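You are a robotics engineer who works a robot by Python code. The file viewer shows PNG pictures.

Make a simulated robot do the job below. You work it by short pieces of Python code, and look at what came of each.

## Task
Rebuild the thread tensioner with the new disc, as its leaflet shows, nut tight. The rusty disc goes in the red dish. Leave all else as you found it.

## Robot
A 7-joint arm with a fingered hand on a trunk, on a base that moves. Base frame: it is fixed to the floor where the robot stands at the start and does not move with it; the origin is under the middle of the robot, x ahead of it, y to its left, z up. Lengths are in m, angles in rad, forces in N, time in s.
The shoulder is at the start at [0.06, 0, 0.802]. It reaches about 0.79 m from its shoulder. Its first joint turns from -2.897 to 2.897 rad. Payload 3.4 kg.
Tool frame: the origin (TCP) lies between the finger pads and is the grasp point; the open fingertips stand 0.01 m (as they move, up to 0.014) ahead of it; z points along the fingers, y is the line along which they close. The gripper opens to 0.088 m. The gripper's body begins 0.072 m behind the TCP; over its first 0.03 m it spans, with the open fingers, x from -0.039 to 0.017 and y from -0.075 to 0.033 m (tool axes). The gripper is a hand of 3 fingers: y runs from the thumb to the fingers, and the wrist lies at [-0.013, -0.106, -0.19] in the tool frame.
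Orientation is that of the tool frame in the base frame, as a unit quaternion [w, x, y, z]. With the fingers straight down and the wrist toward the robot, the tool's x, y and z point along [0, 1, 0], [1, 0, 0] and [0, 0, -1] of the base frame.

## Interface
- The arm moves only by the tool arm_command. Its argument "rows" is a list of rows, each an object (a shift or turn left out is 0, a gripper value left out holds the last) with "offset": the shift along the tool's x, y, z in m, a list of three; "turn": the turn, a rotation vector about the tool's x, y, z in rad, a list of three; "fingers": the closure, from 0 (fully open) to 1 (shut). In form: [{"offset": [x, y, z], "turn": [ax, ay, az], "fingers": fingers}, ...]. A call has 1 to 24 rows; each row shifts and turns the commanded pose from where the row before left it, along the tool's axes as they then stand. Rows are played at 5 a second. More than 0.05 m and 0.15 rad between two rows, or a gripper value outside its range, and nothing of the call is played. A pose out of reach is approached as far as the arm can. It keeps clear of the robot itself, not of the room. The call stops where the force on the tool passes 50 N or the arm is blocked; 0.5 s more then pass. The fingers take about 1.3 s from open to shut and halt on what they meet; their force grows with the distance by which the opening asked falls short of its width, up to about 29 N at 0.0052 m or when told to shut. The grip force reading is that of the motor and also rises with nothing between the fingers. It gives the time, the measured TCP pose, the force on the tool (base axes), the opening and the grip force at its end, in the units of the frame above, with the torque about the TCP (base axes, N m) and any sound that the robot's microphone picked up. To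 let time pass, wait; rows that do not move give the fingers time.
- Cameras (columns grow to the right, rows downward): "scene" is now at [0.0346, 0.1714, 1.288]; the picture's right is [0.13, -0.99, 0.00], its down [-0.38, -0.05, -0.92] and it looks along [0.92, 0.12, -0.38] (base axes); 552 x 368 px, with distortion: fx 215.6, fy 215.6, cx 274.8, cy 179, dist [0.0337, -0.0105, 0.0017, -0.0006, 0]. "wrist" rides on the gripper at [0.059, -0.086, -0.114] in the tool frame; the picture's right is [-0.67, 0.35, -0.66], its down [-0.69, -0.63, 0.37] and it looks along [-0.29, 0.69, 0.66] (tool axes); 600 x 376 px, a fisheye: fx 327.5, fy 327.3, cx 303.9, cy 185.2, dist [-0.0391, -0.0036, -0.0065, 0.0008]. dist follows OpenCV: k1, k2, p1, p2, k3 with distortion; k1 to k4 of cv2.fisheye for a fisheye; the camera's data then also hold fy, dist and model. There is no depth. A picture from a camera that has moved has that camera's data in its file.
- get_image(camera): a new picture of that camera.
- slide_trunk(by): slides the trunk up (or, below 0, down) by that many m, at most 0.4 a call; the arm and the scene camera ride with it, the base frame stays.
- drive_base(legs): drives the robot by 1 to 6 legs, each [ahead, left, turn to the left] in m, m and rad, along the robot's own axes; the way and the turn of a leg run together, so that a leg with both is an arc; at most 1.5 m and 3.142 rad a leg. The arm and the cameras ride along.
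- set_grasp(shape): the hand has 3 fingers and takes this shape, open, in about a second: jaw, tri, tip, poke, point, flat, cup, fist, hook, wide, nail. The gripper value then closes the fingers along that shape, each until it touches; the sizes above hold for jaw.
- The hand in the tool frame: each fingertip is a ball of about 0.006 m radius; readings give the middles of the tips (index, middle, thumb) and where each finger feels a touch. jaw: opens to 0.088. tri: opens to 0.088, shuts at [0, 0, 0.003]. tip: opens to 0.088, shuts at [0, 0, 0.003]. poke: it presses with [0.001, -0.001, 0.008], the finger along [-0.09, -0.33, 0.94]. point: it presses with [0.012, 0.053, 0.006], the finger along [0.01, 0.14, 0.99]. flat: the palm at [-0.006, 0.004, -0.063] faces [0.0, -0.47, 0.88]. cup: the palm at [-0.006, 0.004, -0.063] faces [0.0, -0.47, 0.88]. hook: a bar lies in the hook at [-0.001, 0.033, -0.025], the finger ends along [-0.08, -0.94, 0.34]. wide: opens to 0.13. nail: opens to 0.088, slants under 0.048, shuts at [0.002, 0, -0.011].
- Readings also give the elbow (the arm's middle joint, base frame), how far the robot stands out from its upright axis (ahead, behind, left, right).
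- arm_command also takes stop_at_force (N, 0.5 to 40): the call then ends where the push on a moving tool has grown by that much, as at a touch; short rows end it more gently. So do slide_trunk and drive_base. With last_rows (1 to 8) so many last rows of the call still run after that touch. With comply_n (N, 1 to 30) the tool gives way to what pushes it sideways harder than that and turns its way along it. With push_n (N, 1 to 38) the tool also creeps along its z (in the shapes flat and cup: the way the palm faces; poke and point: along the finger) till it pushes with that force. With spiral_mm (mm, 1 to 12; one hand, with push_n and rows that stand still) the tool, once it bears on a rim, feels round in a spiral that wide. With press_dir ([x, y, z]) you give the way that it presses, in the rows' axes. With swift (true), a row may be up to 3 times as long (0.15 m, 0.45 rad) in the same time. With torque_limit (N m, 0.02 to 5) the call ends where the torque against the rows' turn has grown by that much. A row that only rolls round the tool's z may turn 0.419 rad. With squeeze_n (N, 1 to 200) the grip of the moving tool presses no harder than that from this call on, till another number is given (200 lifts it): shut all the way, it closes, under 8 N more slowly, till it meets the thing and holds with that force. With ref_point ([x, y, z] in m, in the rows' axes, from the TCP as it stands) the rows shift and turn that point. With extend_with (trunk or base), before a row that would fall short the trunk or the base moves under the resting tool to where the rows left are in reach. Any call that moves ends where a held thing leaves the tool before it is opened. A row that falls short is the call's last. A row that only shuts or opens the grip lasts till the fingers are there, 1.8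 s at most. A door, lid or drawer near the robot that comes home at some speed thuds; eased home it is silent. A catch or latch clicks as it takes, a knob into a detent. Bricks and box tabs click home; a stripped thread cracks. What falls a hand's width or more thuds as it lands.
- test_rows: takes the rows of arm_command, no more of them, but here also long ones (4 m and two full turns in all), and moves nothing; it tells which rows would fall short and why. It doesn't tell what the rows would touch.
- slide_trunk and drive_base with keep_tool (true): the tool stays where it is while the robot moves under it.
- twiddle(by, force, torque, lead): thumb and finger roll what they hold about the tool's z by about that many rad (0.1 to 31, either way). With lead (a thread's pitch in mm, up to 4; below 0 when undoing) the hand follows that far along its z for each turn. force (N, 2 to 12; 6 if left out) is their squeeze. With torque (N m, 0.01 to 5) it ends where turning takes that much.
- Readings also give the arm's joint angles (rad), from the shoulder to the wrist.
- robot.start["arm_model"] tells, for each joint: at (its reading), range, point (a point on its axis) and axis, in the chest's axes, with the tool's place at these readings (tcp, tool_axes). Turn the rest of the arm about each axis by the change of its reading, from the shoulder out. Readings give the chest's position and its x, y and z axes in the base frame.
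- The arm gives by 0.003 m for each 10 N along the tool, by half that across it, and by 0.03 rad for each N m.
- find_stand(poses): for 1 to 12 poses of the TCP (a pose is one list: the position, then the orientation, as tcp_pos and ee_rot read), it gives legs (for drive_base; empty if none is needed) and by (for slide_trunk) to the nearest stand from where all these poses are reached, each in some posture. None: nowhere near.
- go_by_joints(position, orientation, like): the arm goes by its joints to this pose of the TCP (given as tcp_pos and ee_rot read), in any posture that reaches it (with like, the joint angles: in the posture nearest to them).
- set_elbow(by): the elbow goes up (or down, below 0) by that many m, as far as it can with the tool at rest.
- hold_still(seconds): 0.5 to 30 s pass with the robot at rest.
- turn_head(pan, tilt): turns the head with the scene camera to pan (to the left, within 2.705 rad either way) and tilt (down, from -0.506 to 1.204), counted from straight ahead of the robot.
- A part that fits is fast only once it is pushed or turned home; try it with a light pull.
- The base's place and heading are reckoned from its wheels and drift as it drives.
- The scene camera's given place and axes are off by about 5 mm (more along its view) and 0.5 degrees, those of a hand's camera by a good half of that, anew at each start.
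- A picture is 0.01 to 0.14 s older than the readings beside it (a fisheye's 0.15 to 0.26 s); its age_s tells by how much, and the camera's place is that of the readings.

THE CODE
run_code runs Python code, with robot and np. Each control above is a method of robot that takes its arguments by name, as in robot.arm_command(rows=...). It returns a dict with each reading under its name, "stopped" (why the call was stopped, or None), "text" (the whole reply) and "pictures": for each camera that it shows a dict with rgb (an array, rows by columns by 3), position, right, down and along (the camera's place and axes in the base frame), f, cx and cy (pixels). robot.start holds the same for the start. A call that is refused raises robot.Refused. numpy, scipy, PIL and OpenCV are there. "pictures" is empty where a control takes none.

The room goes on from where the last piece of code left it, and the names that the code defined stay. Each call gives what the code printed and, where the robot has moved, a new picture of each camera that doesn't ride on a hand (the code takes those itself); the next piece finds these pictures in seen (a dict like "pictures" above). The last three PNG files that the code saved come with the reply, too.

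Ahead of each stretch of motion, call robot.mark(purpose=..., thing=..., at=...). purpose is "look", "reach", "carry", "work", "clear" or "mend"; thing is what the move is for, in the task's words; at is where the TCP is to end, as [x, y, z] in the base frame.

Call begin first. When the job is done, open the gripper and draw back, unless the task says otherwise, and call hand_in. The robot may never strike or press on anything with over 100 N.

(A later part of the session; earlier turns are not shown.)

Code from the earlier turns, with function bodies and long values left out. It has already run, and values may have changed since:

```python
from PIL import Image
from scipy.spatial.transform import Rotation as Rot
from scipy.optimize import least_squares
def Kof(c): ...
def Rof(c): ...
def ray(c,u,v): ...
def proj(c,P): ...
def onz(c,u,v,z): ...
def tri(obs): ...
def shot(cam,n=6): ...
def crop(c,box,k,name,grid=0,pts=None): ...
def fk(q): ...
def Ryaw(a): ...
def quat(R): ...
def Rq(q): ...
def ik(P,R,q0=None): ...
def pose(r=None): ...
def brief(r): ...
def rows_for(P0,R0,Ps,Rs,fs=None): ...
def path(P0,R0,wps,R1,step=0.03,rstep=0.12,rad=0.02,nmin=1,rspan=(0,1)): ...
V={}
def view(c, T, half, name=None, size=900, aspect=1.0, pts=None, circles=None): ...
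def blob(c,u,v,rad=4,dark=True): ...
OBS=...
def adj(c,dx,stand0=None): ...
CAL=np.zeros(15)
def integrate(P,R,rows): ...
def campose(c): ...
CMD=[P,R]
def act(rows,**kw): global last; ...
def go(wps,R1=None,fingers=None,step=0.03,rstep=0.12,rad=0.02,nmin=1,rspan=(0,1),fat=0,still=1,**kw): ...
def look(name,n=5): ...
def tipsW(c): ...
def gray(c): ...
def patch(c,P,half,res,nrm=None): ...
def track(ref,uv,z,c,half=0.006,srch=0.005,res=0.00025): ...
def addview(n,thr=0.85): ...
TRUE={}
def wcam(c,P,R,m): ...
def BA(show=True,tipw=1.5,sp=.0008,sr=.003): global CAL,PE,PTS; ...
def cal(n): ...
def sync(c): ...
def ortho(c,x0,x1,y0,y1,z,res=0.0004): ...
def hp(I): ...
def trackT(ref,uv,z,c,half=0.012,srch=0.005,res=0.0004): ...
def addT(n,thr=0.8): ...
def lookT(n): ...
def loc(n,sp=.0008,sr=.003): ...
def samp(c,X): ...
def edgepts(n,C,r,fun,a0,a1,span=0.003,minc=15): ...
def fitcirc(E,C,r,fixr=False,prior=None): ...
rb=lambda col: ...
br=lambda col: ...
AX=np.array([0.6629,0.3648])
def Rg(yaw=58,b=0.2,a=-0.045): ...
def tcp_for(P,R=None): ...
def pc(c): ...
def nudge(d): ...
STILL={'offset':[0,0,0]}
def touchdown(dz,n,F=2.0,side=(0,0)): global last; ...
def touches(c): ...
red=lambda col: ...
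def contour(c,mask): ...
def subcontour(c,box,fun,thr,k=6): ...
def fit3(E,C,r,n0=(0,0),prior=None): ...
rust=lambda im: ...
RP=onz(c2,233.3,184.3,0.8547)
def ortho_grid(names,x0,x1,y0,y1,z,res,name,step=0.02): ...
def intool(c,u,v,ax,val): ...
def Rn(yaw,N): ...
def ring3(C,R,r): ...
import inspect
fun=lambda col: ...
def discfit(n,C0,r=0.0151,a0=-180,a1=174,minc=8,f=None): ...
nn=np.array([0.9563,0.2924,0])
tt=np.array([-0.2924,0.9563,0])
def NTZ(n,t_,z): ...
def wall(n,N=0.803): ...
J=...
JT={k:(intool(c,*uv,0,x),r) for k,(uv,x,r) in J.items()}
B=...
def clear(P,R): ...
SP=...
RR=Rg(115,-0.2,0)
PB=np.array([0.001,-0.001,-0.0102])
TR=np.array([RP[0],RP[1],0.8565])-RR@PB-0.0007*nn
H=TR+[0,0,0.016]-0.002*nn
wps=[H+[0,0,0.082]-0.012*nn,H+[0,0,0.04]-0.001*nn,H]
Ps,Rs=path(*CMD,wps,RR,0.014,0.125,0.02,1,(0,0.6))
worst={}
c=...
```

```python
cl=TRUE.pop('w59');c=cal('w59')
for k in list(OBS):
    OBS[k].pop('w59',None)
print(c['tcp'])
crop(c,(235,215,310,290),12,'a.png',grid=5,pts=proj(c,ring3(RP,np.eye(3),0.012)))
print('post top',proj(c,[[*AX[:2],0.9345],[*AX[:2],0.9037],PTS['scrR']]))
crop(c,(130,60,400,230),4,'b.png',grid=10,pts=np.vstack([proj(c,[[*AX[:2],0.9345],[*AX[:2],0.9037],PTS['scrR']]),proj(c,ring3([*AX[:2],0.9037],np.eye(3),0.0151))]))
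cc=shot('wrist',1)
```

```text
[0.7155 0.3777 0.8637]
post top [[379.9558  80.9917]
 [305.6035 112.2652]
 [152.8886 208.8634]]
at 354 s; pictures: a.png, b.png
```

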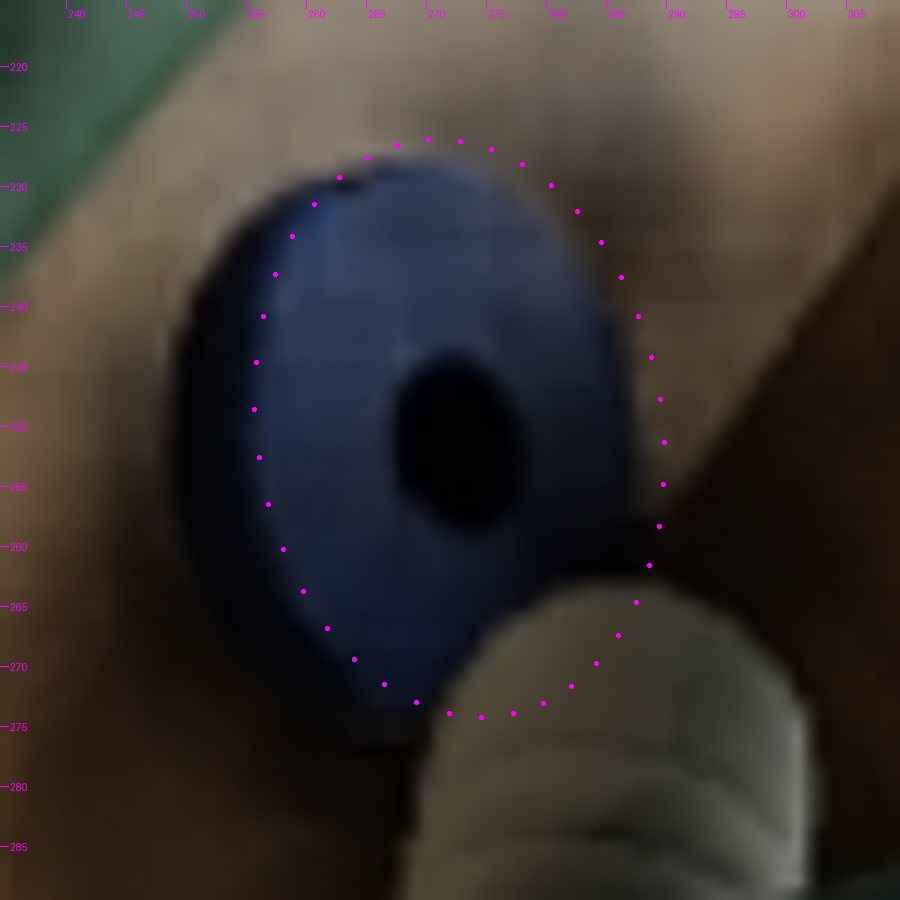

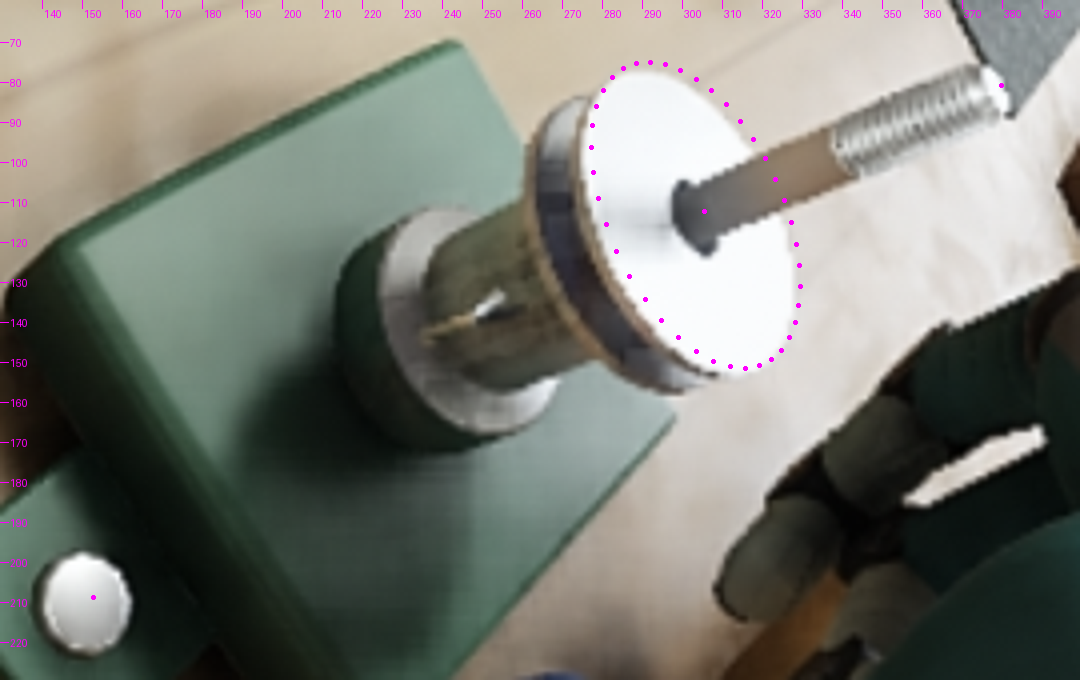

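```python
def locm(n,pairs,sp=.001,sr=.003):
    c=V[n];mk=lambda e: wcam(c,c['tcp']+e[:3],Rot.from_rotvec(e[3:]).as_matrix()@c['Rt'],CAL[:6])
    def f(e):
        cc=mk(e);return np.concatenate([e/np.array([sp]*3+[sr]*3),(cc['tcp']-c['read'][0])/sp,Rot.from_matrix(cc['Rt']@c['read'][1].T).as_rotvec()/sr,((proj(cc,[p for p,_ in pairs])-np.array([u for _,u in pairs]))/0.4).ravel()])
    s=least_squares(f,np.zeros(6),loss='soft_l1',f_scale=2,x_scale=0.001);TRUE[n]=mk(s.x);return TRUE[n]
c=locm('w59',[([*AX[:2],0.9345],(378.5,82)),([*AX[:2],0.9037],(304,113.3)),(PTS['scrR'],(150,210.5))])
RP2=onz(c,272.2,251.3,0.8547);print(c['tcp'],RP2,RP)
TR=np.array([RP2[0],RP2[1],0.8565])-RR@PB-0.0007*nn
d=TR-c['tcp'];print(d,clear(TR,RR))
rows=[nudge([d[0]*0.25,d[1]*0.4,-0.004]),nudge([d[0]*0.25,d[1]*0.4,-0.004]),nudge([d[0]*0.3,d[1]*0.2,-0.003]),nudge([d[0]*0.2,0,-0.0025])]+[nudge([0,0,-0.001])]*5
P0=CMD[0].copy()
r=act(rows,stop_at_force=2.5)
c=look('w60');c=cal('w60')
view(c,RP2+[0,0,0.01],0.04,'a.png',800,1.3,pts=tipsW(c),circles=[(RP2,0.012)])
```

```text
[0.7153 0.3789 0.8639] [0.7159 0.3741 0.8547] [0.716  0.374  0.8547]
[ 0.0022 -0.0028 -0.0172] {'last': (np.float64(1.1), 'mTmDIP'), 'base': (np.float64(8.1), 'iDIPiPIP'), 'post': (np.float64(14.3), 'palm'), 'disc': (np.float64(13.6), 'iPIPiMCP'), 'bench': (np.float64(1.9), 'tIPtMCP')}
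t 356.9 tcp [0.7176 0.3748 0.847 ] yaw 114.9 z [ 0.1748  0.0854 -0.9809] F [-0.7, 1.3, 2.9] M [0.1, 0.03, 0.01] w 0.0344 gf 0.1 stopped stopped in row 9: the force on the tool changed by as much as was asked; the commanded pose now lies on the row's line, as far along as the tool got
   tips [[0.0009, 0.0227, -0.01], [-0.0069, -0.0029, -0.0385], [0.0005, -0.0237, -0.0125]] {'touch': [[0.0041, 0.02, -0.0044], None, None], "joints allow a turn about the tool's z of": [1.222, -0.524], 'stopped in row 9': "the force on the tool changed by as much as was asked; the commanded pose now lies on the row's line, as far along as the tool got"}
clock: 356.9
tcp_pos: [0.7176, 0.3748, 0.847]
ee_rot: [0.095, -0.214, 0.972, 0.023]
force: [-0.7, 1.3, 2.9]
moment: [0.1, 0.03, 0.01]
gripper_width: 0.0344
grip_force: 0.1
shape: nail
fingertips: [[0.0009, 0.0227, -0.01], [-0.0069, -0.0029, -0.0385], [0.0005, -0.0237, -0.0125]]
touch: [[0.0041, 0.02, -0.0044], -, -]
joint angles: [0.164, 0.51, 0.353, 1.126, 0.49, 1.375, -1.7]
elbow: [0.4564, 0.1371, 1.0099]
joints allow a turn about the tool's z of: [1.222, -0.524]
trunk travel left (down, up): [-0.275, 0.315]
robot x, y, heading: [0.2497, 0.0837, 0.296]
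stands out: [0.568, 0.255, 0.279, 0.255]
chest position: [0.2467, 0.0875, 0.8018]
chest axes: [[0.9564, 0.2922, 0.0003], [-0.2922, 0.9564, -0.0007], [-0.0005, 0.0005, 1.0]]
head pan, tilt: [0.129, 0.393]
stopped in row 9: the force on the tool changed by as much as was asked; the commanded pose now lies on the row's line, as far along as the tool got
w60 cam tcp [0.7167 0.376  0.848 ] [ 0.1747  0.0832 -0.9811] yaw 114.8 cmd [0.7176 0.3748 0.847 ]
at 357 s; pictures: scene, a.png
```

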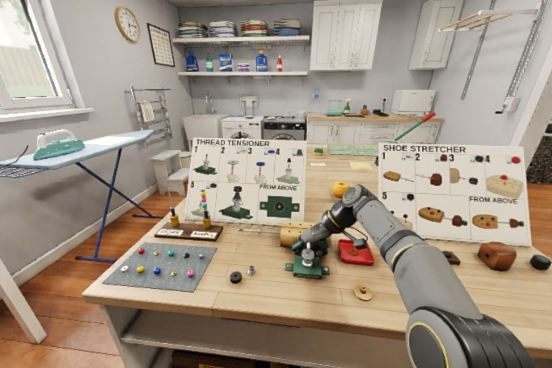

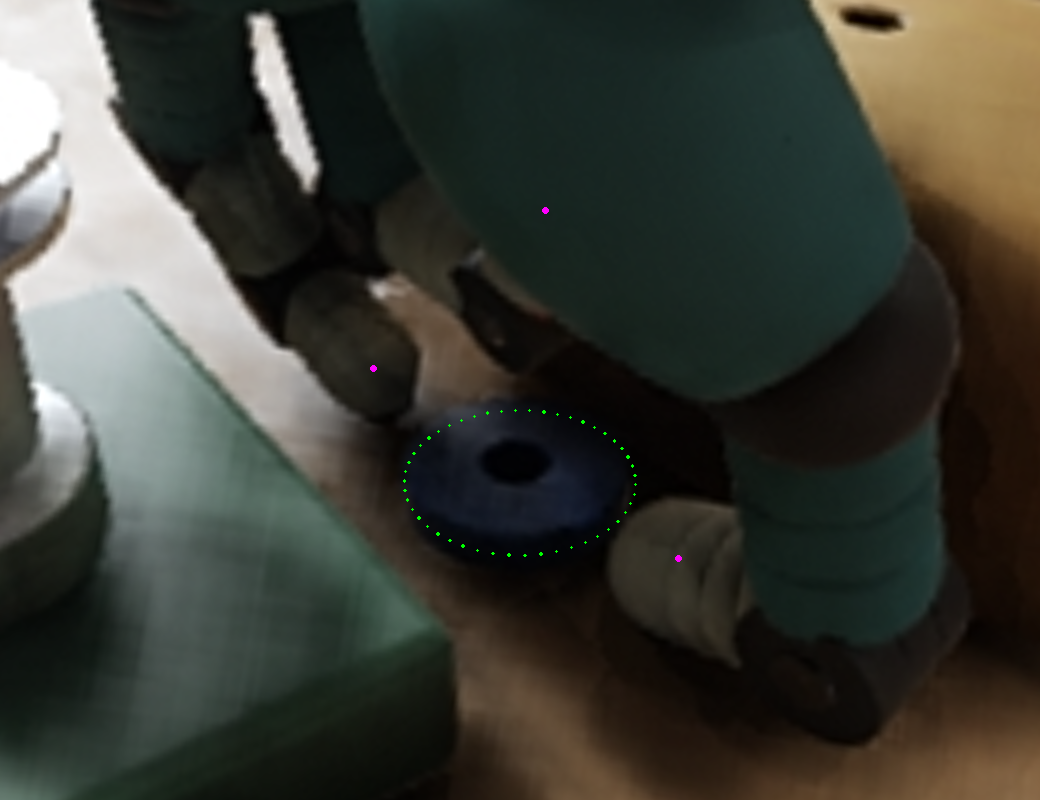

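```python
c=look('w61');c=cal('w61')
LM=np.array([[*AX[:2],0.9345],[*AX[:2],0.9037],PTS['scrR'],RP2]);print(proj(c,LM))
c2=dict(c);c2['rgb']=(255*(c['rgb']/255.)**0.6).astype(np.uint8)
crop(c2,(150,60,430,330),4,'b.png',grid=10,pts=np.vstack([proj(c,LM),proj(c,ring3([*AX[:2],0.9037],np.eye(3),0.0151)),proj(c,ring3(RP2,np.eye(3),0.012))]))
```

```text
w61 cam tcp [0.7167 0.376  0.848 ] [ 0.1747  0.0832 -0.9811] yaw 114.8 cmd [0.7176 0.3748 0.847 ]
[[424.4934  59.5928]
 [344.0583  91.728 ]
 [176.8471 193.7981]
 [300.5547 241.261 ]]
at 357 s; pictures: b.png
```

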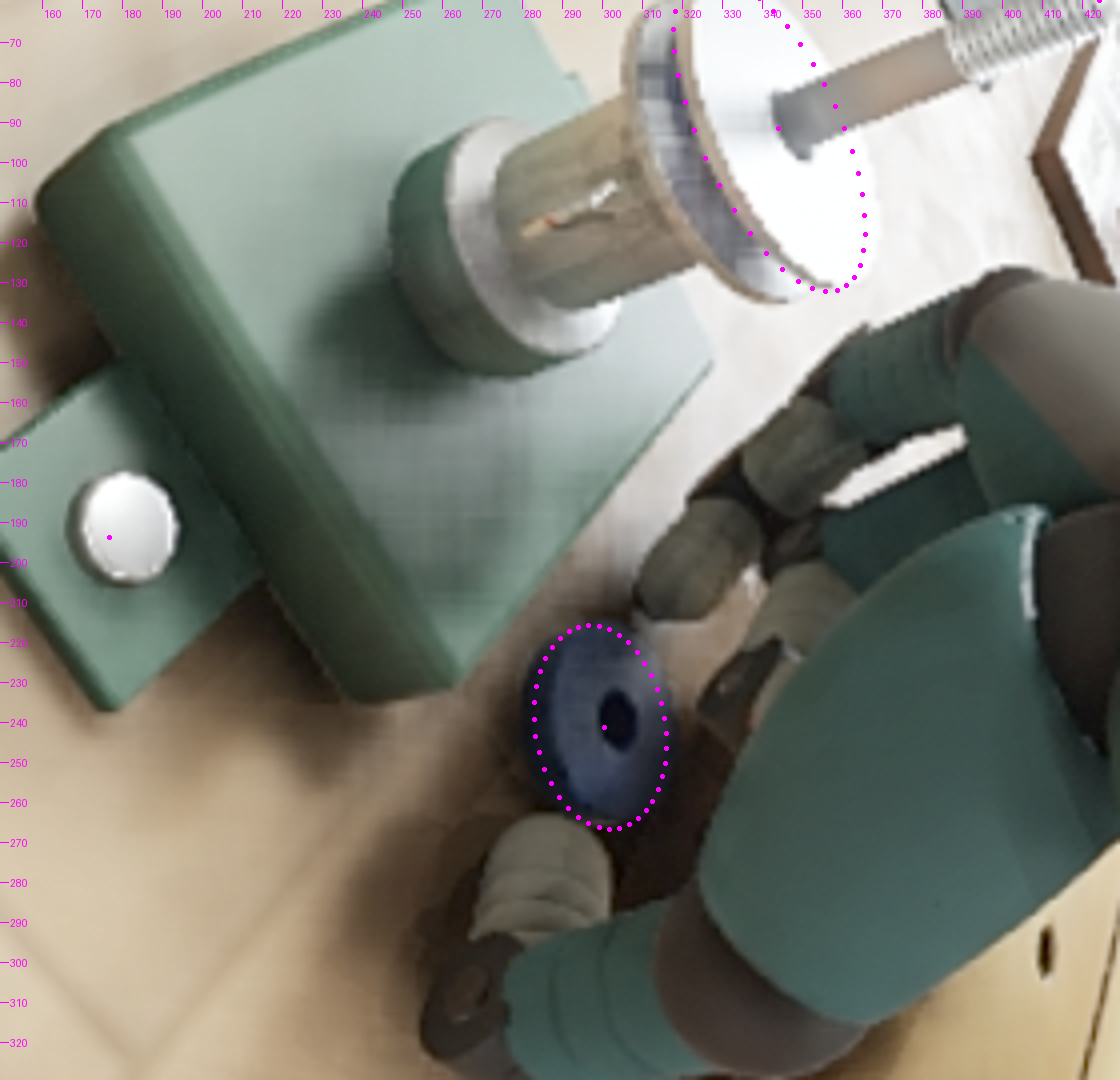

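```python
c=locm('w61',[([*AX[:2],0.9037],(348,90)),(PTS['scrR'],(180,191)),(RP2,(303.8,239.3))],sp=.002)
print(c['tcp'],'ring top in tool',c['Rt'].T@(RP2-c['tcp']),'mid',c['Rt'].T@(RP2-[0,0,0.0023]-c['tcp']))
dn=[float(x) for x in CMD[1].T@np.array([0,0,-1.])]
r=act([{'offset':[0,0,0],'fingers':1.0},STILL],squeeze_n=5,push_n=3,press_dir=dn)
c=look('w62');c=cal('w62')
c2=dict(c);c2['rgb']=(255*(c['rgb']/255.)**0.6).astype(np.uint8)
view(c2,RP2+[0,0,0.008],0.03,'a.png',800,1.3,pts=tipsW(c),circles=[(RP2,0.012)])
```

```text
[0.7175 0.3745 0.8462] ring top in tool [-0.      0.0003 -0.0086] mid [ 0.0004  0.0003 -0.0064]
t 358.6 tcp [0.718  0.3728 0.8469] yaw 114.7 z [ 0.1758  0.0813 -0.9811] F [0.4, -0.7, 3.2] M [0.0, 0.0, -0.01] w 0.0179 gf 4.6 stopped None
   tips [[0.0019, 0.0148, -0.0098], [-0.0074, -0.003, -0.0444], [0.002, -0.0169, -0.0121]] {'mean force': [-0.01, 0.45, 3.08], 'touch': [[-0.0007, 0.0105, -0.0067], None, [0.0015, -0.0118, -0.0078]], "joints allow a turn about the tool's z of": [1.222, -0.524]}
clock: 358.6
tcp_pos: [0.718, 0.3728, 0.8469]
ee_rot: [0.095, -0.213, 0.972, 0.021]
force: [0.4, -0.7, 3.2]
mean force: [-0.01, 0.45, 3.08]
moment: [0.0, 0.0, -0.01]
gripper_width: 0.0179
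grip_force: 4.6
shape: nail
fingertips: [[0.0019, 0.0148, -0.0098], [-0.0074, -0.003, -0.0444], [0.002, -0.0169, -0.0121]]
touch: [[-0.0007, 0.0105, -0.0067], -, [0.0015, -0.0118, -0.0078]]
joint angles: [0.164, 0.511, 0.351, 1.124, 0.487, 1.377, -1.698]
elbow: [0.4594, 0.1325, 1.012]
joints allow a turn about the tool's z of: [1.222, -0.524]
trunk travel left (down, up): [-0.275, 0.315]
robot x, y, heading: [0.2497, 0.0837, 0.296]
stands out: [0.568, 0.255, 0.279, 0.255]
chest position: [0.2468, 0.0874, 0.8018]
chest axes: [[0.9564, 0.2921, 0.0003], [-0.2921, 0.9564, -0.0005], [-0.0004, 0.0004, 1.0]]
head pan, tilt: [0.129, 0.393]
w62 cam tcp [0.7175 0.3735 0.8474] [ 0.1758  0.0792 -0.9812] yaw 114.7 cmd [0.718  0.3728 0.8469]
at 359 s; pictures: scene, a.png
```

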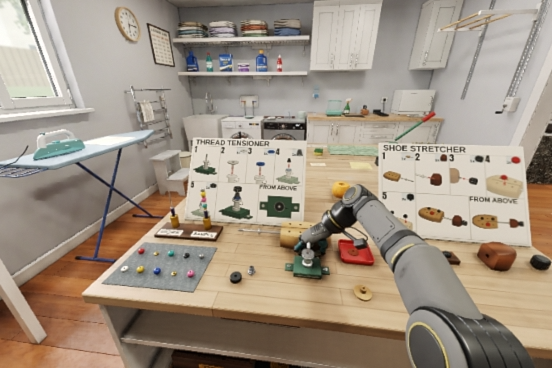

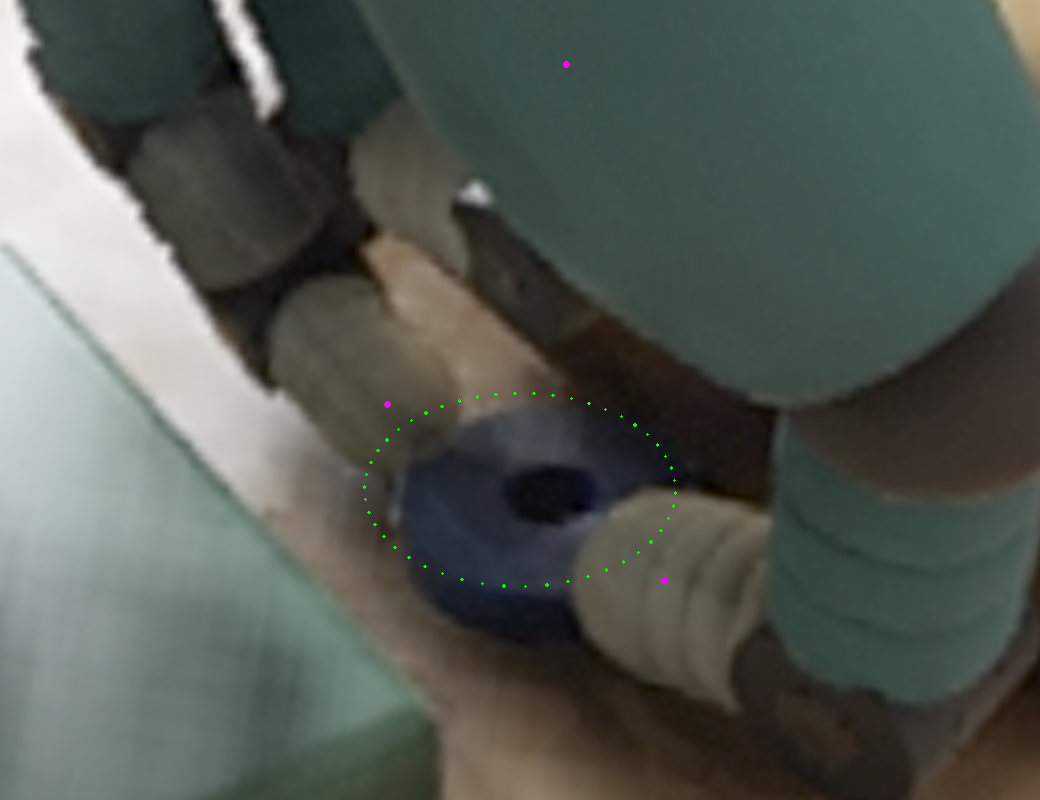

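```python
robot.mark(purpose='carry',thing='blue ring',at=[0.6635,0.3660,0.918])
act([nudge([0,0,0.003]),nudge(-0.001*nn+[0,0,0.005]),nudge(-0.0015*nn+[0,0,0.008]),nudge(-0.001*nn+[0,0,0.008]),nudge([0,0,0.008]),STILL])
c=look('w63');c=cal('w63')
c2=dict(c);c2['rgb']=(255*(c['rgb']/255.)**0.7).astype(np.uint8)
Cr=c['tcp']+c['Rt']@np.array([0,-0.001,-0.0086])
view(c2,Cr,0.025,'a.png',800,1.3,pts=[Cr,*tipsW(c)],circles=[(Cr,0.012)])
```

```text
t 360.3 tcp [0.7142 0.3713 0.8783] yaw 114.8 z [ 0.1757  0.0815 -0.9811] F [0.1, 0.0, -0.6] M [0.01, 0.0, -0.02] w 0.017 gf 5.0 stopped None
   tips [[0.0019, 0.0148, -0.0098], [-0.0068, -0.0027, -0.0477], [0.0014, -0.0168, -0.0115]] {'touch': [[-0.001, 0.0102, -0.0057], None, [0.0003, -0.0124, -0.0055]], "joints allow a turn about the tool's z of": [3.491, -0.349]}
w63 cam tcp [0.7147 0.3717 0.8792] [ 0.1774  0.0788 -0.981 ] yaw 114.8 cmd [0.7147 0.3718 0.8789]
at 360 s; pictures: scene, a.png
```

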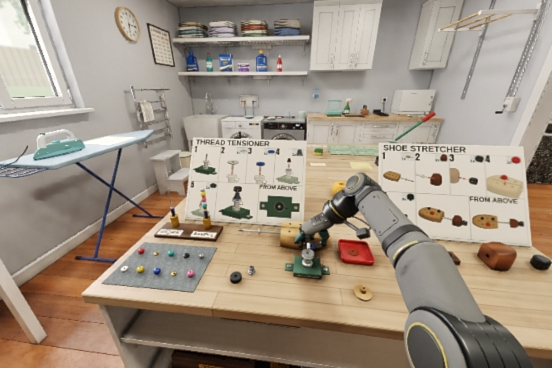

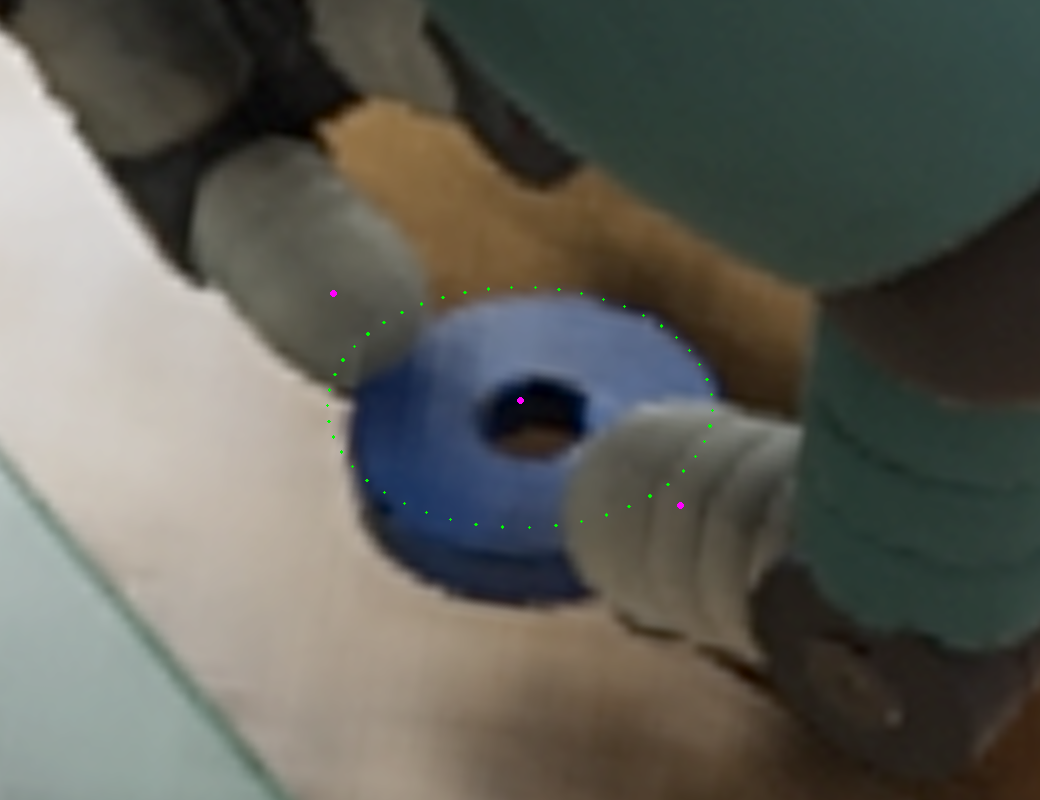

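```python
def unview(c,T,half,size,aspect,xy):
    o=np.array(c['position'],float);a=np.array(T)-o;D=np.linalg.norm(a);a/=D
    rt=np.cross(a,[0,0,1.]);rt/=np.linalg.norm(rt);dn=np.cross(a,rt);k=2*half/size;Wd=int(size*aspect)
    return proj(c,np.array([o+D*a+(x-Wd/2)*k*rt+(y-size/2)*k*dn for x,y in xy]))
top=[(430,318),(480,298),(530,292),(580,296),(630,309),(680,338),(708,368),(720,398),(356,400),(352,430),(360,470),(385,505),(420,530),(470,549),(520,556),(560,554)]
bot=[(362,512),(385,555),(420,580),(470,598),(520,605),(580,601)]
hole=[(477,418),(495,388),(532,376),(570,387),(587,415),(565,452),(530,459),(492,447)]
uT,uB,uH=[unview(c,Cr,0.025,800,1.3,p) for p in(top,bot,hole)]
def ringfit(c,uT,uB,uH,C0,rfix=None):
    def f(x):
        n=np.array([x[3],x[4],1]);n/=np.linalg.norm(n);res=[]
        for U,C,r in((uT,x[:3],x[5]),(uB,x[:3]-n*x[6],x[5]),(uH,x[:3],x[7])):
            for uv in U:
                o,d=ray(c,*uv);res.append((np.linalg.norm(o+d*((C-o)@n)/(d@n)-C)-r)/0.0002)
        ct=c['Rt'].T@(x[:3]-n*x[6]/2-c['tcp'])
        return np.r_[res,(ct[1]+0.001)/0.0004,(x[5]-0.012)/0.0004,(x[6]-0.0047)/0.001]
    s=least_squares(f,[*C0,0,0,0.012,0.0047,0.0036],x_scale=[.001]*3+[.05]*2+[.001]*3);return s.x,np.std(s.fun)
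x,s=ringfit(c,uT,uB,uH,Cr);n_=np.r_[x[3:5],1];n_/=np.linalg.norm(n_)
RT=c['Rt'].T@(x[:3]-c['tcp']);RN=c['Rt'].T@n_;print(x,s,'tool',RT,RN)
```

```text
[ 0.7144  0.3703  0.8853 -0.0726 -0.0915  0.0117  0.0047  0.0036] 0.528483991011006 tool [-0.0007 -0.0011 -0.0065] [-0.0909 -0.0535 -0.9944]
at 360 s; pictures: none, as the robot has not moved
```

```python
def level(yaw,Ntool):
    R0=Ryaw(yaw);v=R0@Ntool;ax=np.cross(v,[0,0,1.]);return Rot.from_rotvec(ax/np.linalg.norm(ax)*np.arcsin(np.linalg.norm(ax))).as_matrix()@R0
RL=level(62,RN);print(RL@RN)
RM=RT-RN*0.0023
T=np.array([AX[0],AX[1],0.9420])-RL@RM;print(T)
wps=[[0.711,0.371,0.935],[0.69,0.367,0.952],[T[0]+0.003,T[1],0.949],T]
Ps,Rs=path(*CMD,wps,RL,0.010,0.10,0.015,1,(0.15,0.85));print(len(Ps))
worst={}
for P,R in zip(Ps,Rs):
    for o,(d,k) in clear(P,R).items():
        if o not in worst or d<worst[o][0]: worst[o]=(float(d),k,P.round(3))
print(worst)
if min(v[0] for v in worst.values())>3 and len(Ps)<=22:
    go(wps,RL,step=0.010,rstep=0.10,rad=0.015,rspan=(0.15,0.85),still=2)
    c=lookT('w64');Cr=c['tcp']+c['Rt']@RT;print(Cr,c['Rt']@RN)
    view(c,Cr-[0,0,0.006],0.025,'a.png',800,1.3,pts=[Cr,[*AX[:2],0.9345]],circles=[(Cr,0.0117),([*AX[:2],0.9345],0.003)])
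```

```text
[-0.  0.  1.]
[0.6631 0.3655 0.9377]
17
{'last': (16.5, 'mTmDIP', array([0.714, 0.372, 0.883])), 'base': (26.9, 'iTiDIP', array([0.714, 0.372, 0.883])), 'post': (19.5, 'iTiDIP', array([0.663, 0.366, 0.938])), 'disc': (25.5, 'iTiDIP', array([0.714, 0.372, 0.894])), 'bench': (38.0, 'tIPtMCP', array([0.714, 0.372, 0.883]))}
t 364.2 tcp [0.6626 0.3664 0.9363] yaw 62.3 z [ 0.0575 -0.0922 -0.9941] F [-1.0, -0.1, -0.7] M [-0.01, -0.01, 0.01] w 0.0168 gf 3.6 stopped None
   tips [[0.0019, 0.0148, -0.0098], [-0.0071, -0.0027, -0.0461], [0.0017, -0.0172, -0.0117]] {'mean force': [-0.63, 0.06, 0.21], 'touch': [[-0.002, 0.0104, -0.0048], None, [-0.002, -0.0121, -0.005]], "joints allow a turn about the tool's z of": [2.094, -1.047]}
w64 cam tcp [0.6609 0.367  0.938 ] [ 0.0563 -0.0927 -0.9941] yaw 62.2 cmd [0.6631 0.3655 0.9377]
w64 {'scrL': 0.97, 'earRF': 0.99, 'earRB': 0.99, 'earLB': 0.99}
w64 {'j0': 0.96, 'j1': 0.94, 'j2': 0.94}
  true [0.662  0.3663 0.9374] [ 0.0571 -0.0924 -0.9941]
[0.6618 0.3656 0.944 ] [-0.0014  0.0027  1.    ]
at 364 s; pictures: scene, a.png
```

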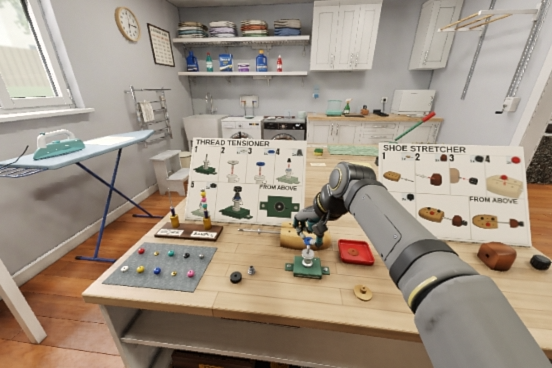

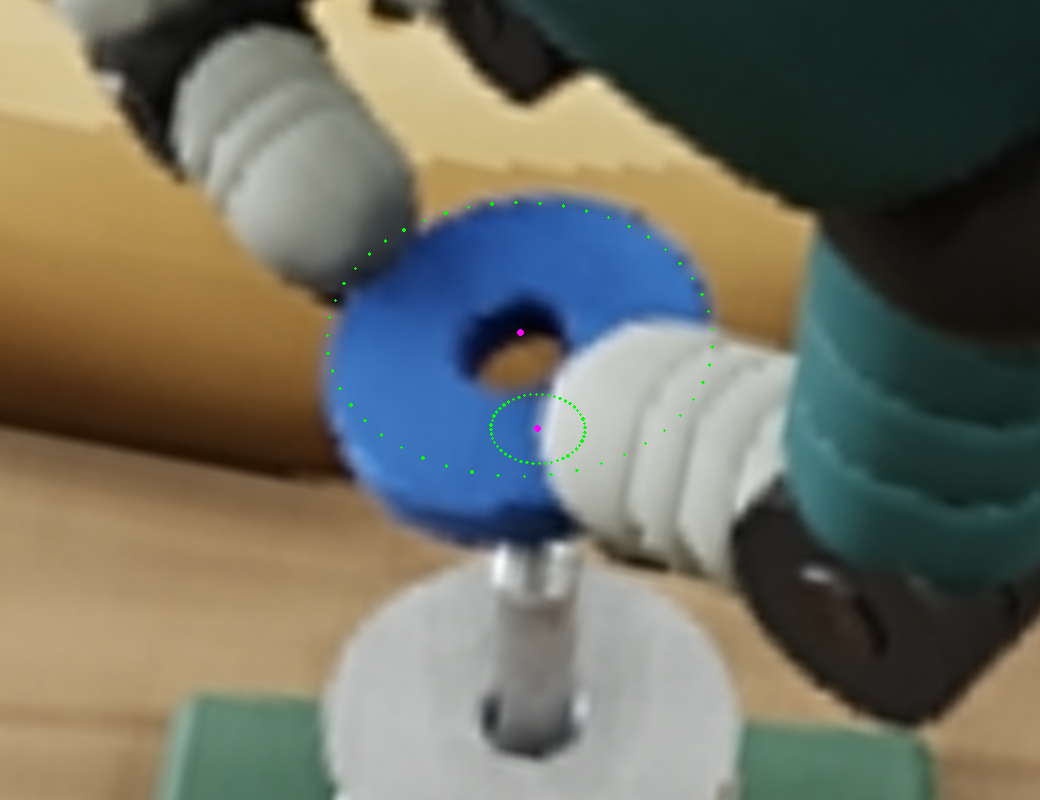

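```python
T64=Cr-[0,0,0.006]
top=[(420,232),(470,203),(520,192),(570,192),(620,204),(670,235),(700,275),(714,312),(340,310),(326,360),(330,410),(355,460),(400,497),(450,510),(500,509),(535,500)]
bot=[(395,522),(440,540),(490,546),(540,540),(575,527)]
hole=[(456,358),(475,320),(520,297),(552,306),(568,338),(535,386),(500,392),(468,382)]
uT,uB,uH=[unview(c,T64,0.025,800,1.3,p) for p in(top,bot,hole)]
x,s=ringfit(c,uT,uB,uH,Cr);n_=np.r_[x[3:5],1];n_/=np.linalg.norm(n_)
RT=c['Rt'].T@(x[:3]-c['tcp']);RN=c['Rt'].T@n_;print(x,s,'tool',RT,RN,np.degrees(np.arccos(n_[2])))
c5=look('w65');TRUE['w65']=dict(c);TRUE['w65']['rgb']=c5['rgb'];c5=cal('w65')
Rr=Rn(62,n_)
view(c5,T64,0.025,'a.png',800,1.3,pts=np.vstack([ring3(x[:3],Rr,0.0117),ring3(x[:3],Rr,0.0036)]))
```

```text
[ 0.6613  0.3659  0.9433 -0.1968  0.2001  0.0121  0.0037  0.0036] 0.7903851664098741 tool [-0.0001 -0.001  -0.0058] [ 0.166   0.0286 -0.9857] 15.677192340509194
w65 cam tcp [0.6609 0.367  0.938 ] [ 0.0563 -0.0927 -0.9941] yaw 62.2 cmd [0.6631 0.3655 0.9377]
at 364 s; pictures: a.png
```

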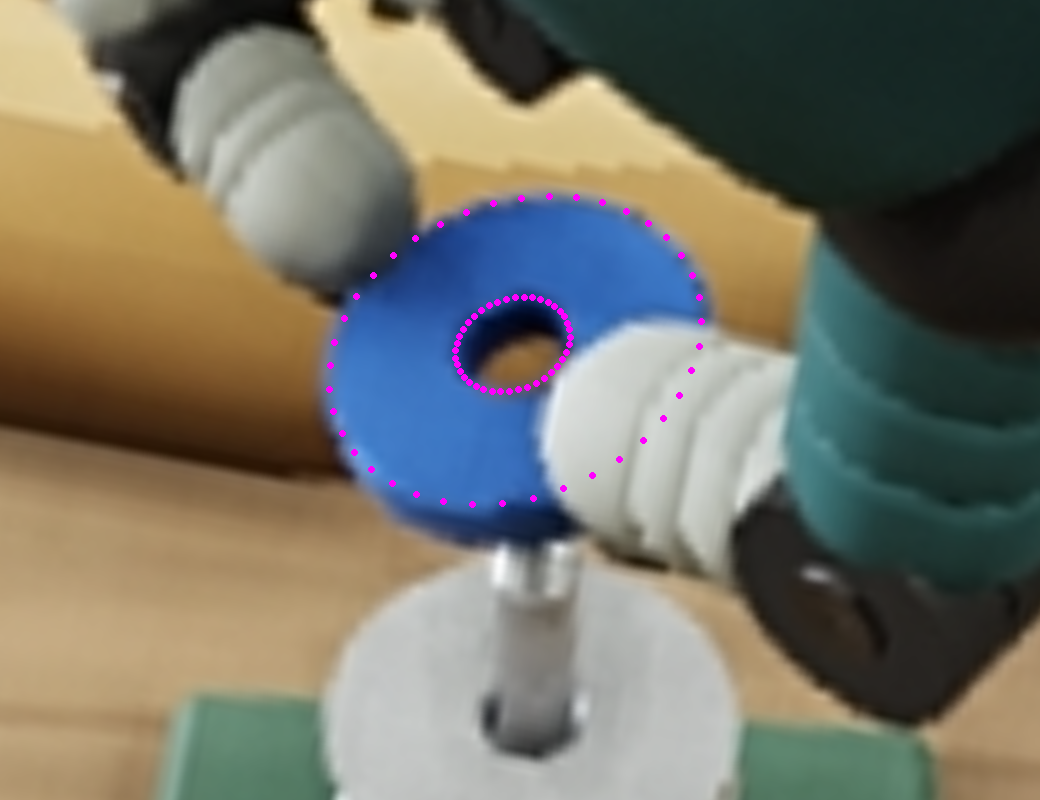

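```python
RN2=np.array([0.19,0.015,-0.98]);RN2/=np.linalg.norm(RN2)
RL=level(60,RN2);RM=RT-RN*0.002
off=CMD[0]-c['tcp'];print('cmd-true',off)
T=np.array([AX[0],AX[1],0.9388])-RL@RM+off*0.6;print(T)
go(T,RL,step=0.01,rstep=0.09,still=2)
c=lookT('w66');Cr=c['tcp']+c['Rt']@RT;print(Cr,c['Rt']@RN)
T66=Cr-[0,0,0.004]
view(c,T66,0.02,'a.png',800,1.3,pts=[Cr,[*AX[:2],0.9345]],circles=[(Cr,0.012),([*AX[:2],0.9345],0.003)])
```

```text
cmd-true [ 0.0011 -0.0008  0.0003]
[0.6631 0.3659 0.9353]
t 365.7 tcp [0.6611 0.3645 0.9344] yaw 60.2 z [-0.1511  0.1059 -0.9828] F [-0.2, -0.8, -0.7] M [-0.03, 0.02, 0.01] w 0.0168 gf 3.0 stopped None
   tips [[0.0019, 0.0148, -0.0098], [-0.0071, -0.0027, -0.0461], [0.0017, -0.0172, -0.0117]] {'mean force': [0.01, 0.37, 0.0], 'touch': [[-0.0016, 0.0093, -0.0056], None, [-0.0021, -0.0125, -0.0047]], "joints allow a turn about the tool's z of": [1.92, -1.047]}
w66 cam tcp [0.5877 0.3073 1.0575] [-0.1546  0.1046 -0.9824] yaw 60.3 cmd [0.6631 0.3659 0.9353]
w66 {}
w66 {}
  true [0.6244 0.3359 0.996 ] [-0.1528  0.1053 -0.9826]
[0.6249 0.3343 1.0017] [0.023  0.0016 0.9997]
at 366 s; pictures: scene, a.png
```

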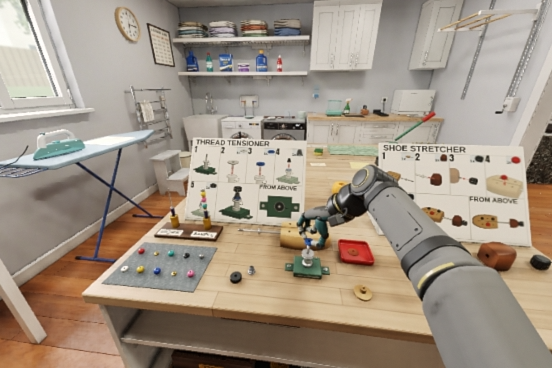

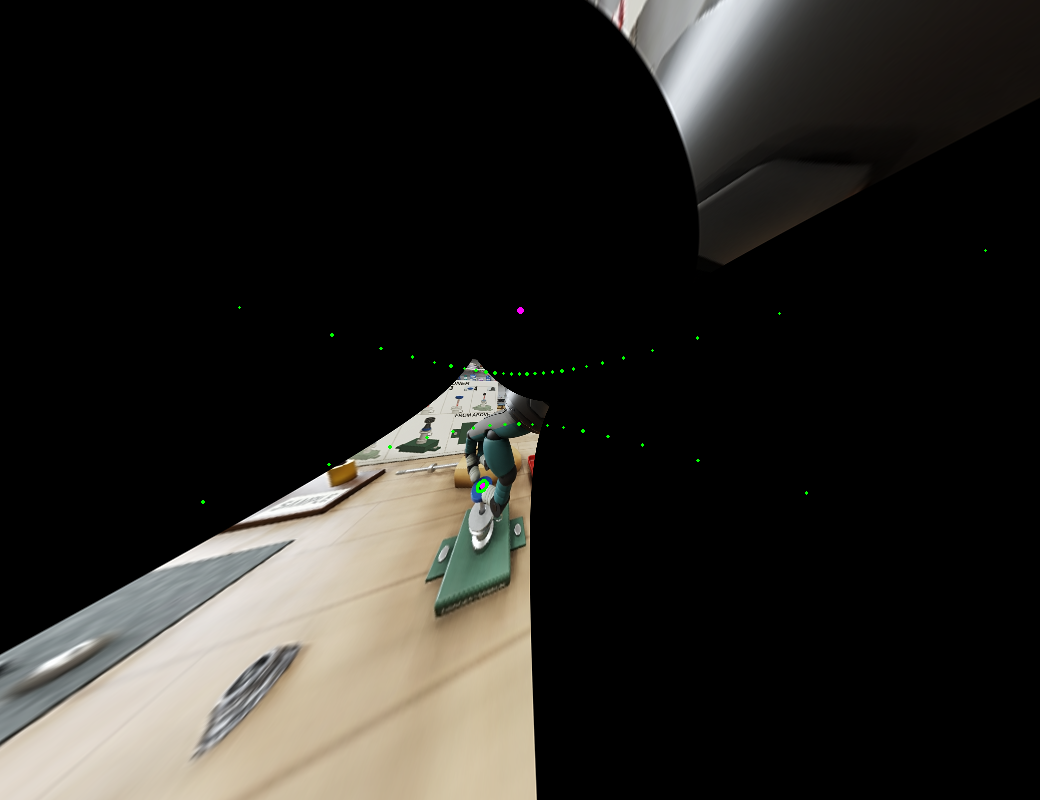

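```python
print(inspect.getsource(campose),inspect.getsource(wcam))
v=V['w58'];off=v['Rt'].T@(np.array(v['position'])-v['tcp']);print(off)
TRUE.pop('w66',None)
c=lookT('w66');Cr=c['tcp']+c['Rt']@RT;print(Cr,c['Rt']@RN)
T66=Cr-[0,0,0.004]
view(c,T66,0.02,'a.png',800,1.3,pts=[Cr,[*AX[:2],0.9345]],circles=[(Cr,0.012),([*AX[:2],0.9345],0.003)])
```

```text
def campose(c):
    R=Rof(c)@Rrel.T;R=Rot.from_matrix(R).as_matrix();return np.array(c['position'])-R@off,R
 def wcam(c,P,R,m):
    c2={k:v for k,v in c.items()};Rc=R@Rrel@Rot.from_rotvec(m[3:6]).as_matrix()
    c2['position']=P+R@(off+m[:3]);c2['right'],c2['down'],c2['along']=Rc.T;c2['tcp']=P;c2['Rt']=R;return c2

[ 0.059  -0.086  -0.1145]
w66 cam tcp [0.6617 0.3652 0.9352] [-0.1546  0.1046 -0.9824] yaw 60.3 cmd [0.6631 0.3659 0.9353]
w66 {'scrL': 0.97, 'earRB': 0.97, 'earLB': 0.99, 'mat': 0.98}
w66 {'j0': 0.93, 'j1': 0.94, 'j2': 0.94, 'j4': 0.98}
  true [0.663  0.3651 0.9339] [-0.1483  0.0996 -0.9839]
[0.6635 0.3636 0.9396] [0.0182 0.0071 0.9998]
at 366 s; pictures: a.png
```

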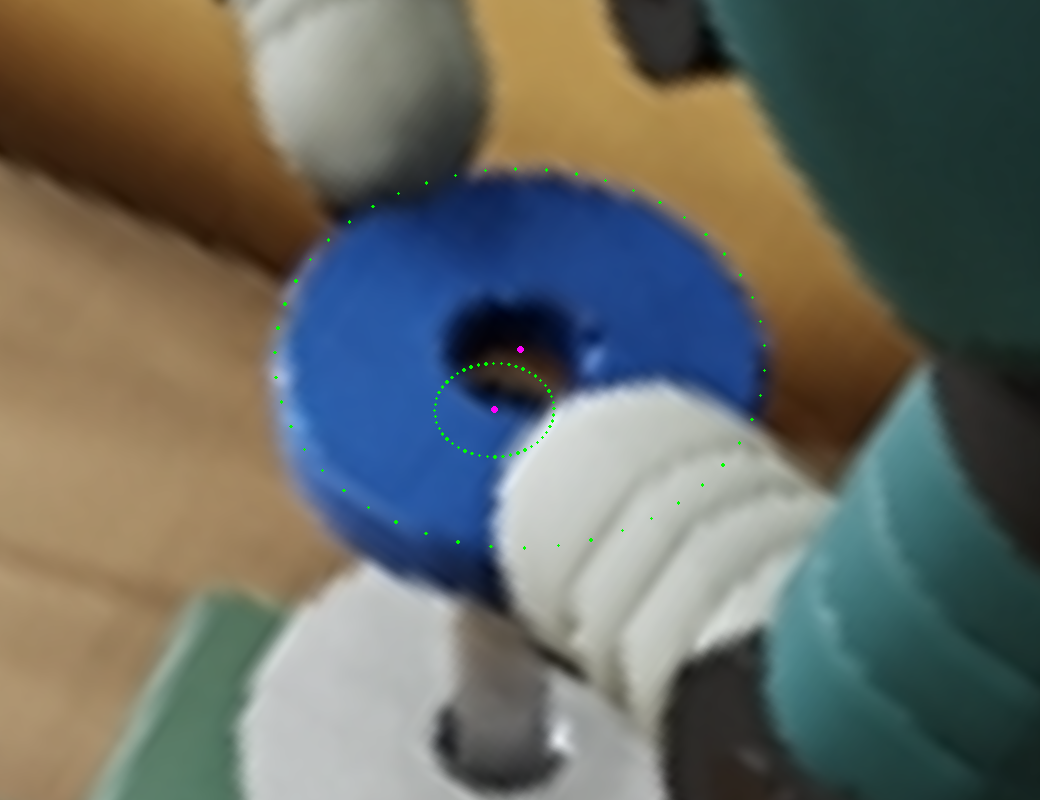

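```python
P0,R0=CMD[0].copy(),CMD[1].copy()
rows=[nudge([-0.0004,0.0009,0]),nudge([0,0,-0.001]),nudge([0,0,-0.0012]),nudge([0,0,-0.0012]),nudge([0,0,-0.0012])]
act(rows,stop_at_force=2.5)
c=lookT('w67');Cr=c['tcp']+c['Rt']@RT;print(Cr,c['Rt']@RN)
view(c,Cr-[0,0,0.003],0.02,'a.png',800,1.3,pts=[Cr,[*AX[:2],0.9345]],circles=[(Cr,0.012),([*AX[:2],0.9345],0.003)])
```

```text
t 367.2 tcp [0.6617 0.3667 0.9294] yaw 60.2 z [-0.1511  0.1059 -0.9828] F [-0.2, -0.4, 0.1] M [0.0, 0.01, 0.01] w 0.0168 gf 3.1 stopped None
   tips [[0.0019, 0.0148, -0.0098], [-0.0071, -0.0027, -0.0461], [0.0017, -0.0172, -0.0117]] {'touch': [[-0.0017, 0.0102, -0.0051], None, [-0.0024, -0.0118, -0.0049]], "joints allow a turn about the tool's z of": [1.92, -1.047]}
w67 cam tcp [0.6626 0.3678 0.9302] [-0.1515  0.1039 -0.983 ] yaw 60.4 cmd [0.6627 0.3668 0.9307]
w67 {'scrL': 0.96, 'earLB': 0.99, 'mat': 0.98}
w67 {'j0': 0.93, 'j1': 0.92, 'j2': 0.92, 'j4': 0.98}
  true [0.6628 0.3666 0.93  ] [-0.1512  0.1051 -0.9829]
[0.6633 0.3651 0.9357] [0.0211 0.0016 0.9998]
at 367 s; pictures: scene, a.png
```

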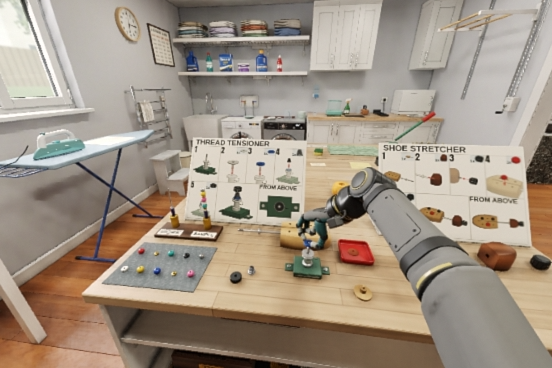

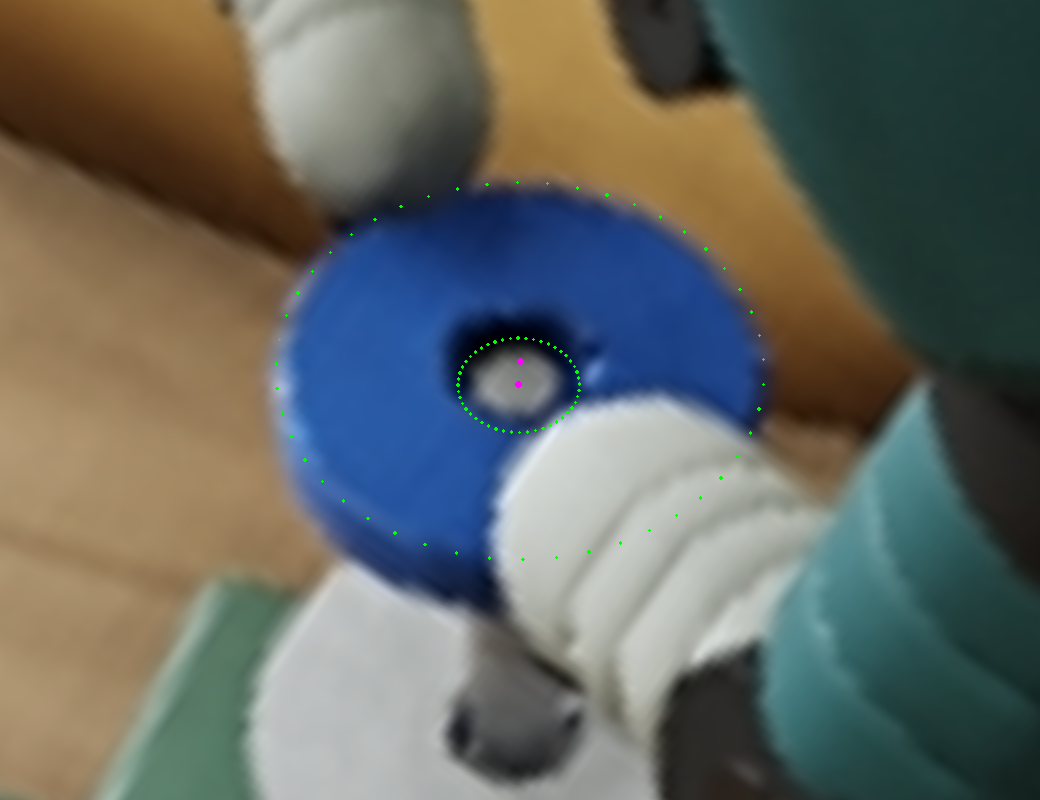

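```python
r=touchdown(0.00225,6,F=2.5,side=(-0.0001,-0.0003))
c=lookT('w68');Cr=c['tcp']+c['Rt']@RT;print(Cr,c['Rt']@RN)
view(c,Cr+[0,0,0.003],0.024,'a.png',800,1.3,pts=[Cr,[*AX[:2],0.9345]],circles=[(Cr,0.012),([*AX[:2],0.9345],0.003)])
if r['stopped'] is None and abs(r['force'][2])<2:
    act([{'offset':[0,0,0],'fingers':0.62},STILL])
    robot.mark(purpose='clear',thing='blue ring',at=[0.6627,0.3665,0.945])
    act([nudge([0,0,0.008]),nudge([0,0,0.011]),nudge([0,0,0.009]),STILL])
    c=lookT('w69');S=np.array([*AX[:2],0.9078])
    view(c,S,0.028,'b.png',800,1.3,pts=[[*AX[:2],0.9345]],circles=[(S,0.012)])
```

```text
t 369.1 tcp [0.6637 0.3661 0.9184] yaw 60.2 z [-0.1511  0.1059 -0.9828] F [0.1, -1.3, -1.4] M [0.01, 0.0, 0.02] w 0.017 gf 3.1 stopped stopped in row 6: the force on the tool changed by as much as was asked; the commanded pose now lies on the row's line, as far along as the tool got
   tips [[0.0019, 0.0148, -0.0098], [-0.0071, -0.0027, -0.0461], [0.0017, -0.0175, -0.0115]] {'touch': [[-0.0018, 0.0096, -0.0048], None, [-0.002, -0.0125, -0.0044]], "joints allow a turn about the tool's z of": [1.92, -1.222], 'stopped in row 6': "the force on the tool changed by as much as was asked; the commanded pose now lies on the row's line, as far along as the tool got"}
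w68 cam tcp [0.6628 0.3685 0.9196] [-0.1535  0.1049 -0.9826] yaw 60.3 cmd [0.6626 0.3665 0.9184]
w68 {'scrL': 0.96, 'earLB': 0.99, 'mat': 0.98}
w68 {'j0': 0.92, 'j1': 0.88, 'j2': 0.94, 'j4': 0.98}
  true [0.6623 0.3671 0.9184] [-0.1526  0.1048 -0.9827]
[0.6628 0.3656 0.9241] [0.0227 0.0019 0.9997]
at 369 s; pictures: scene, a.png
```

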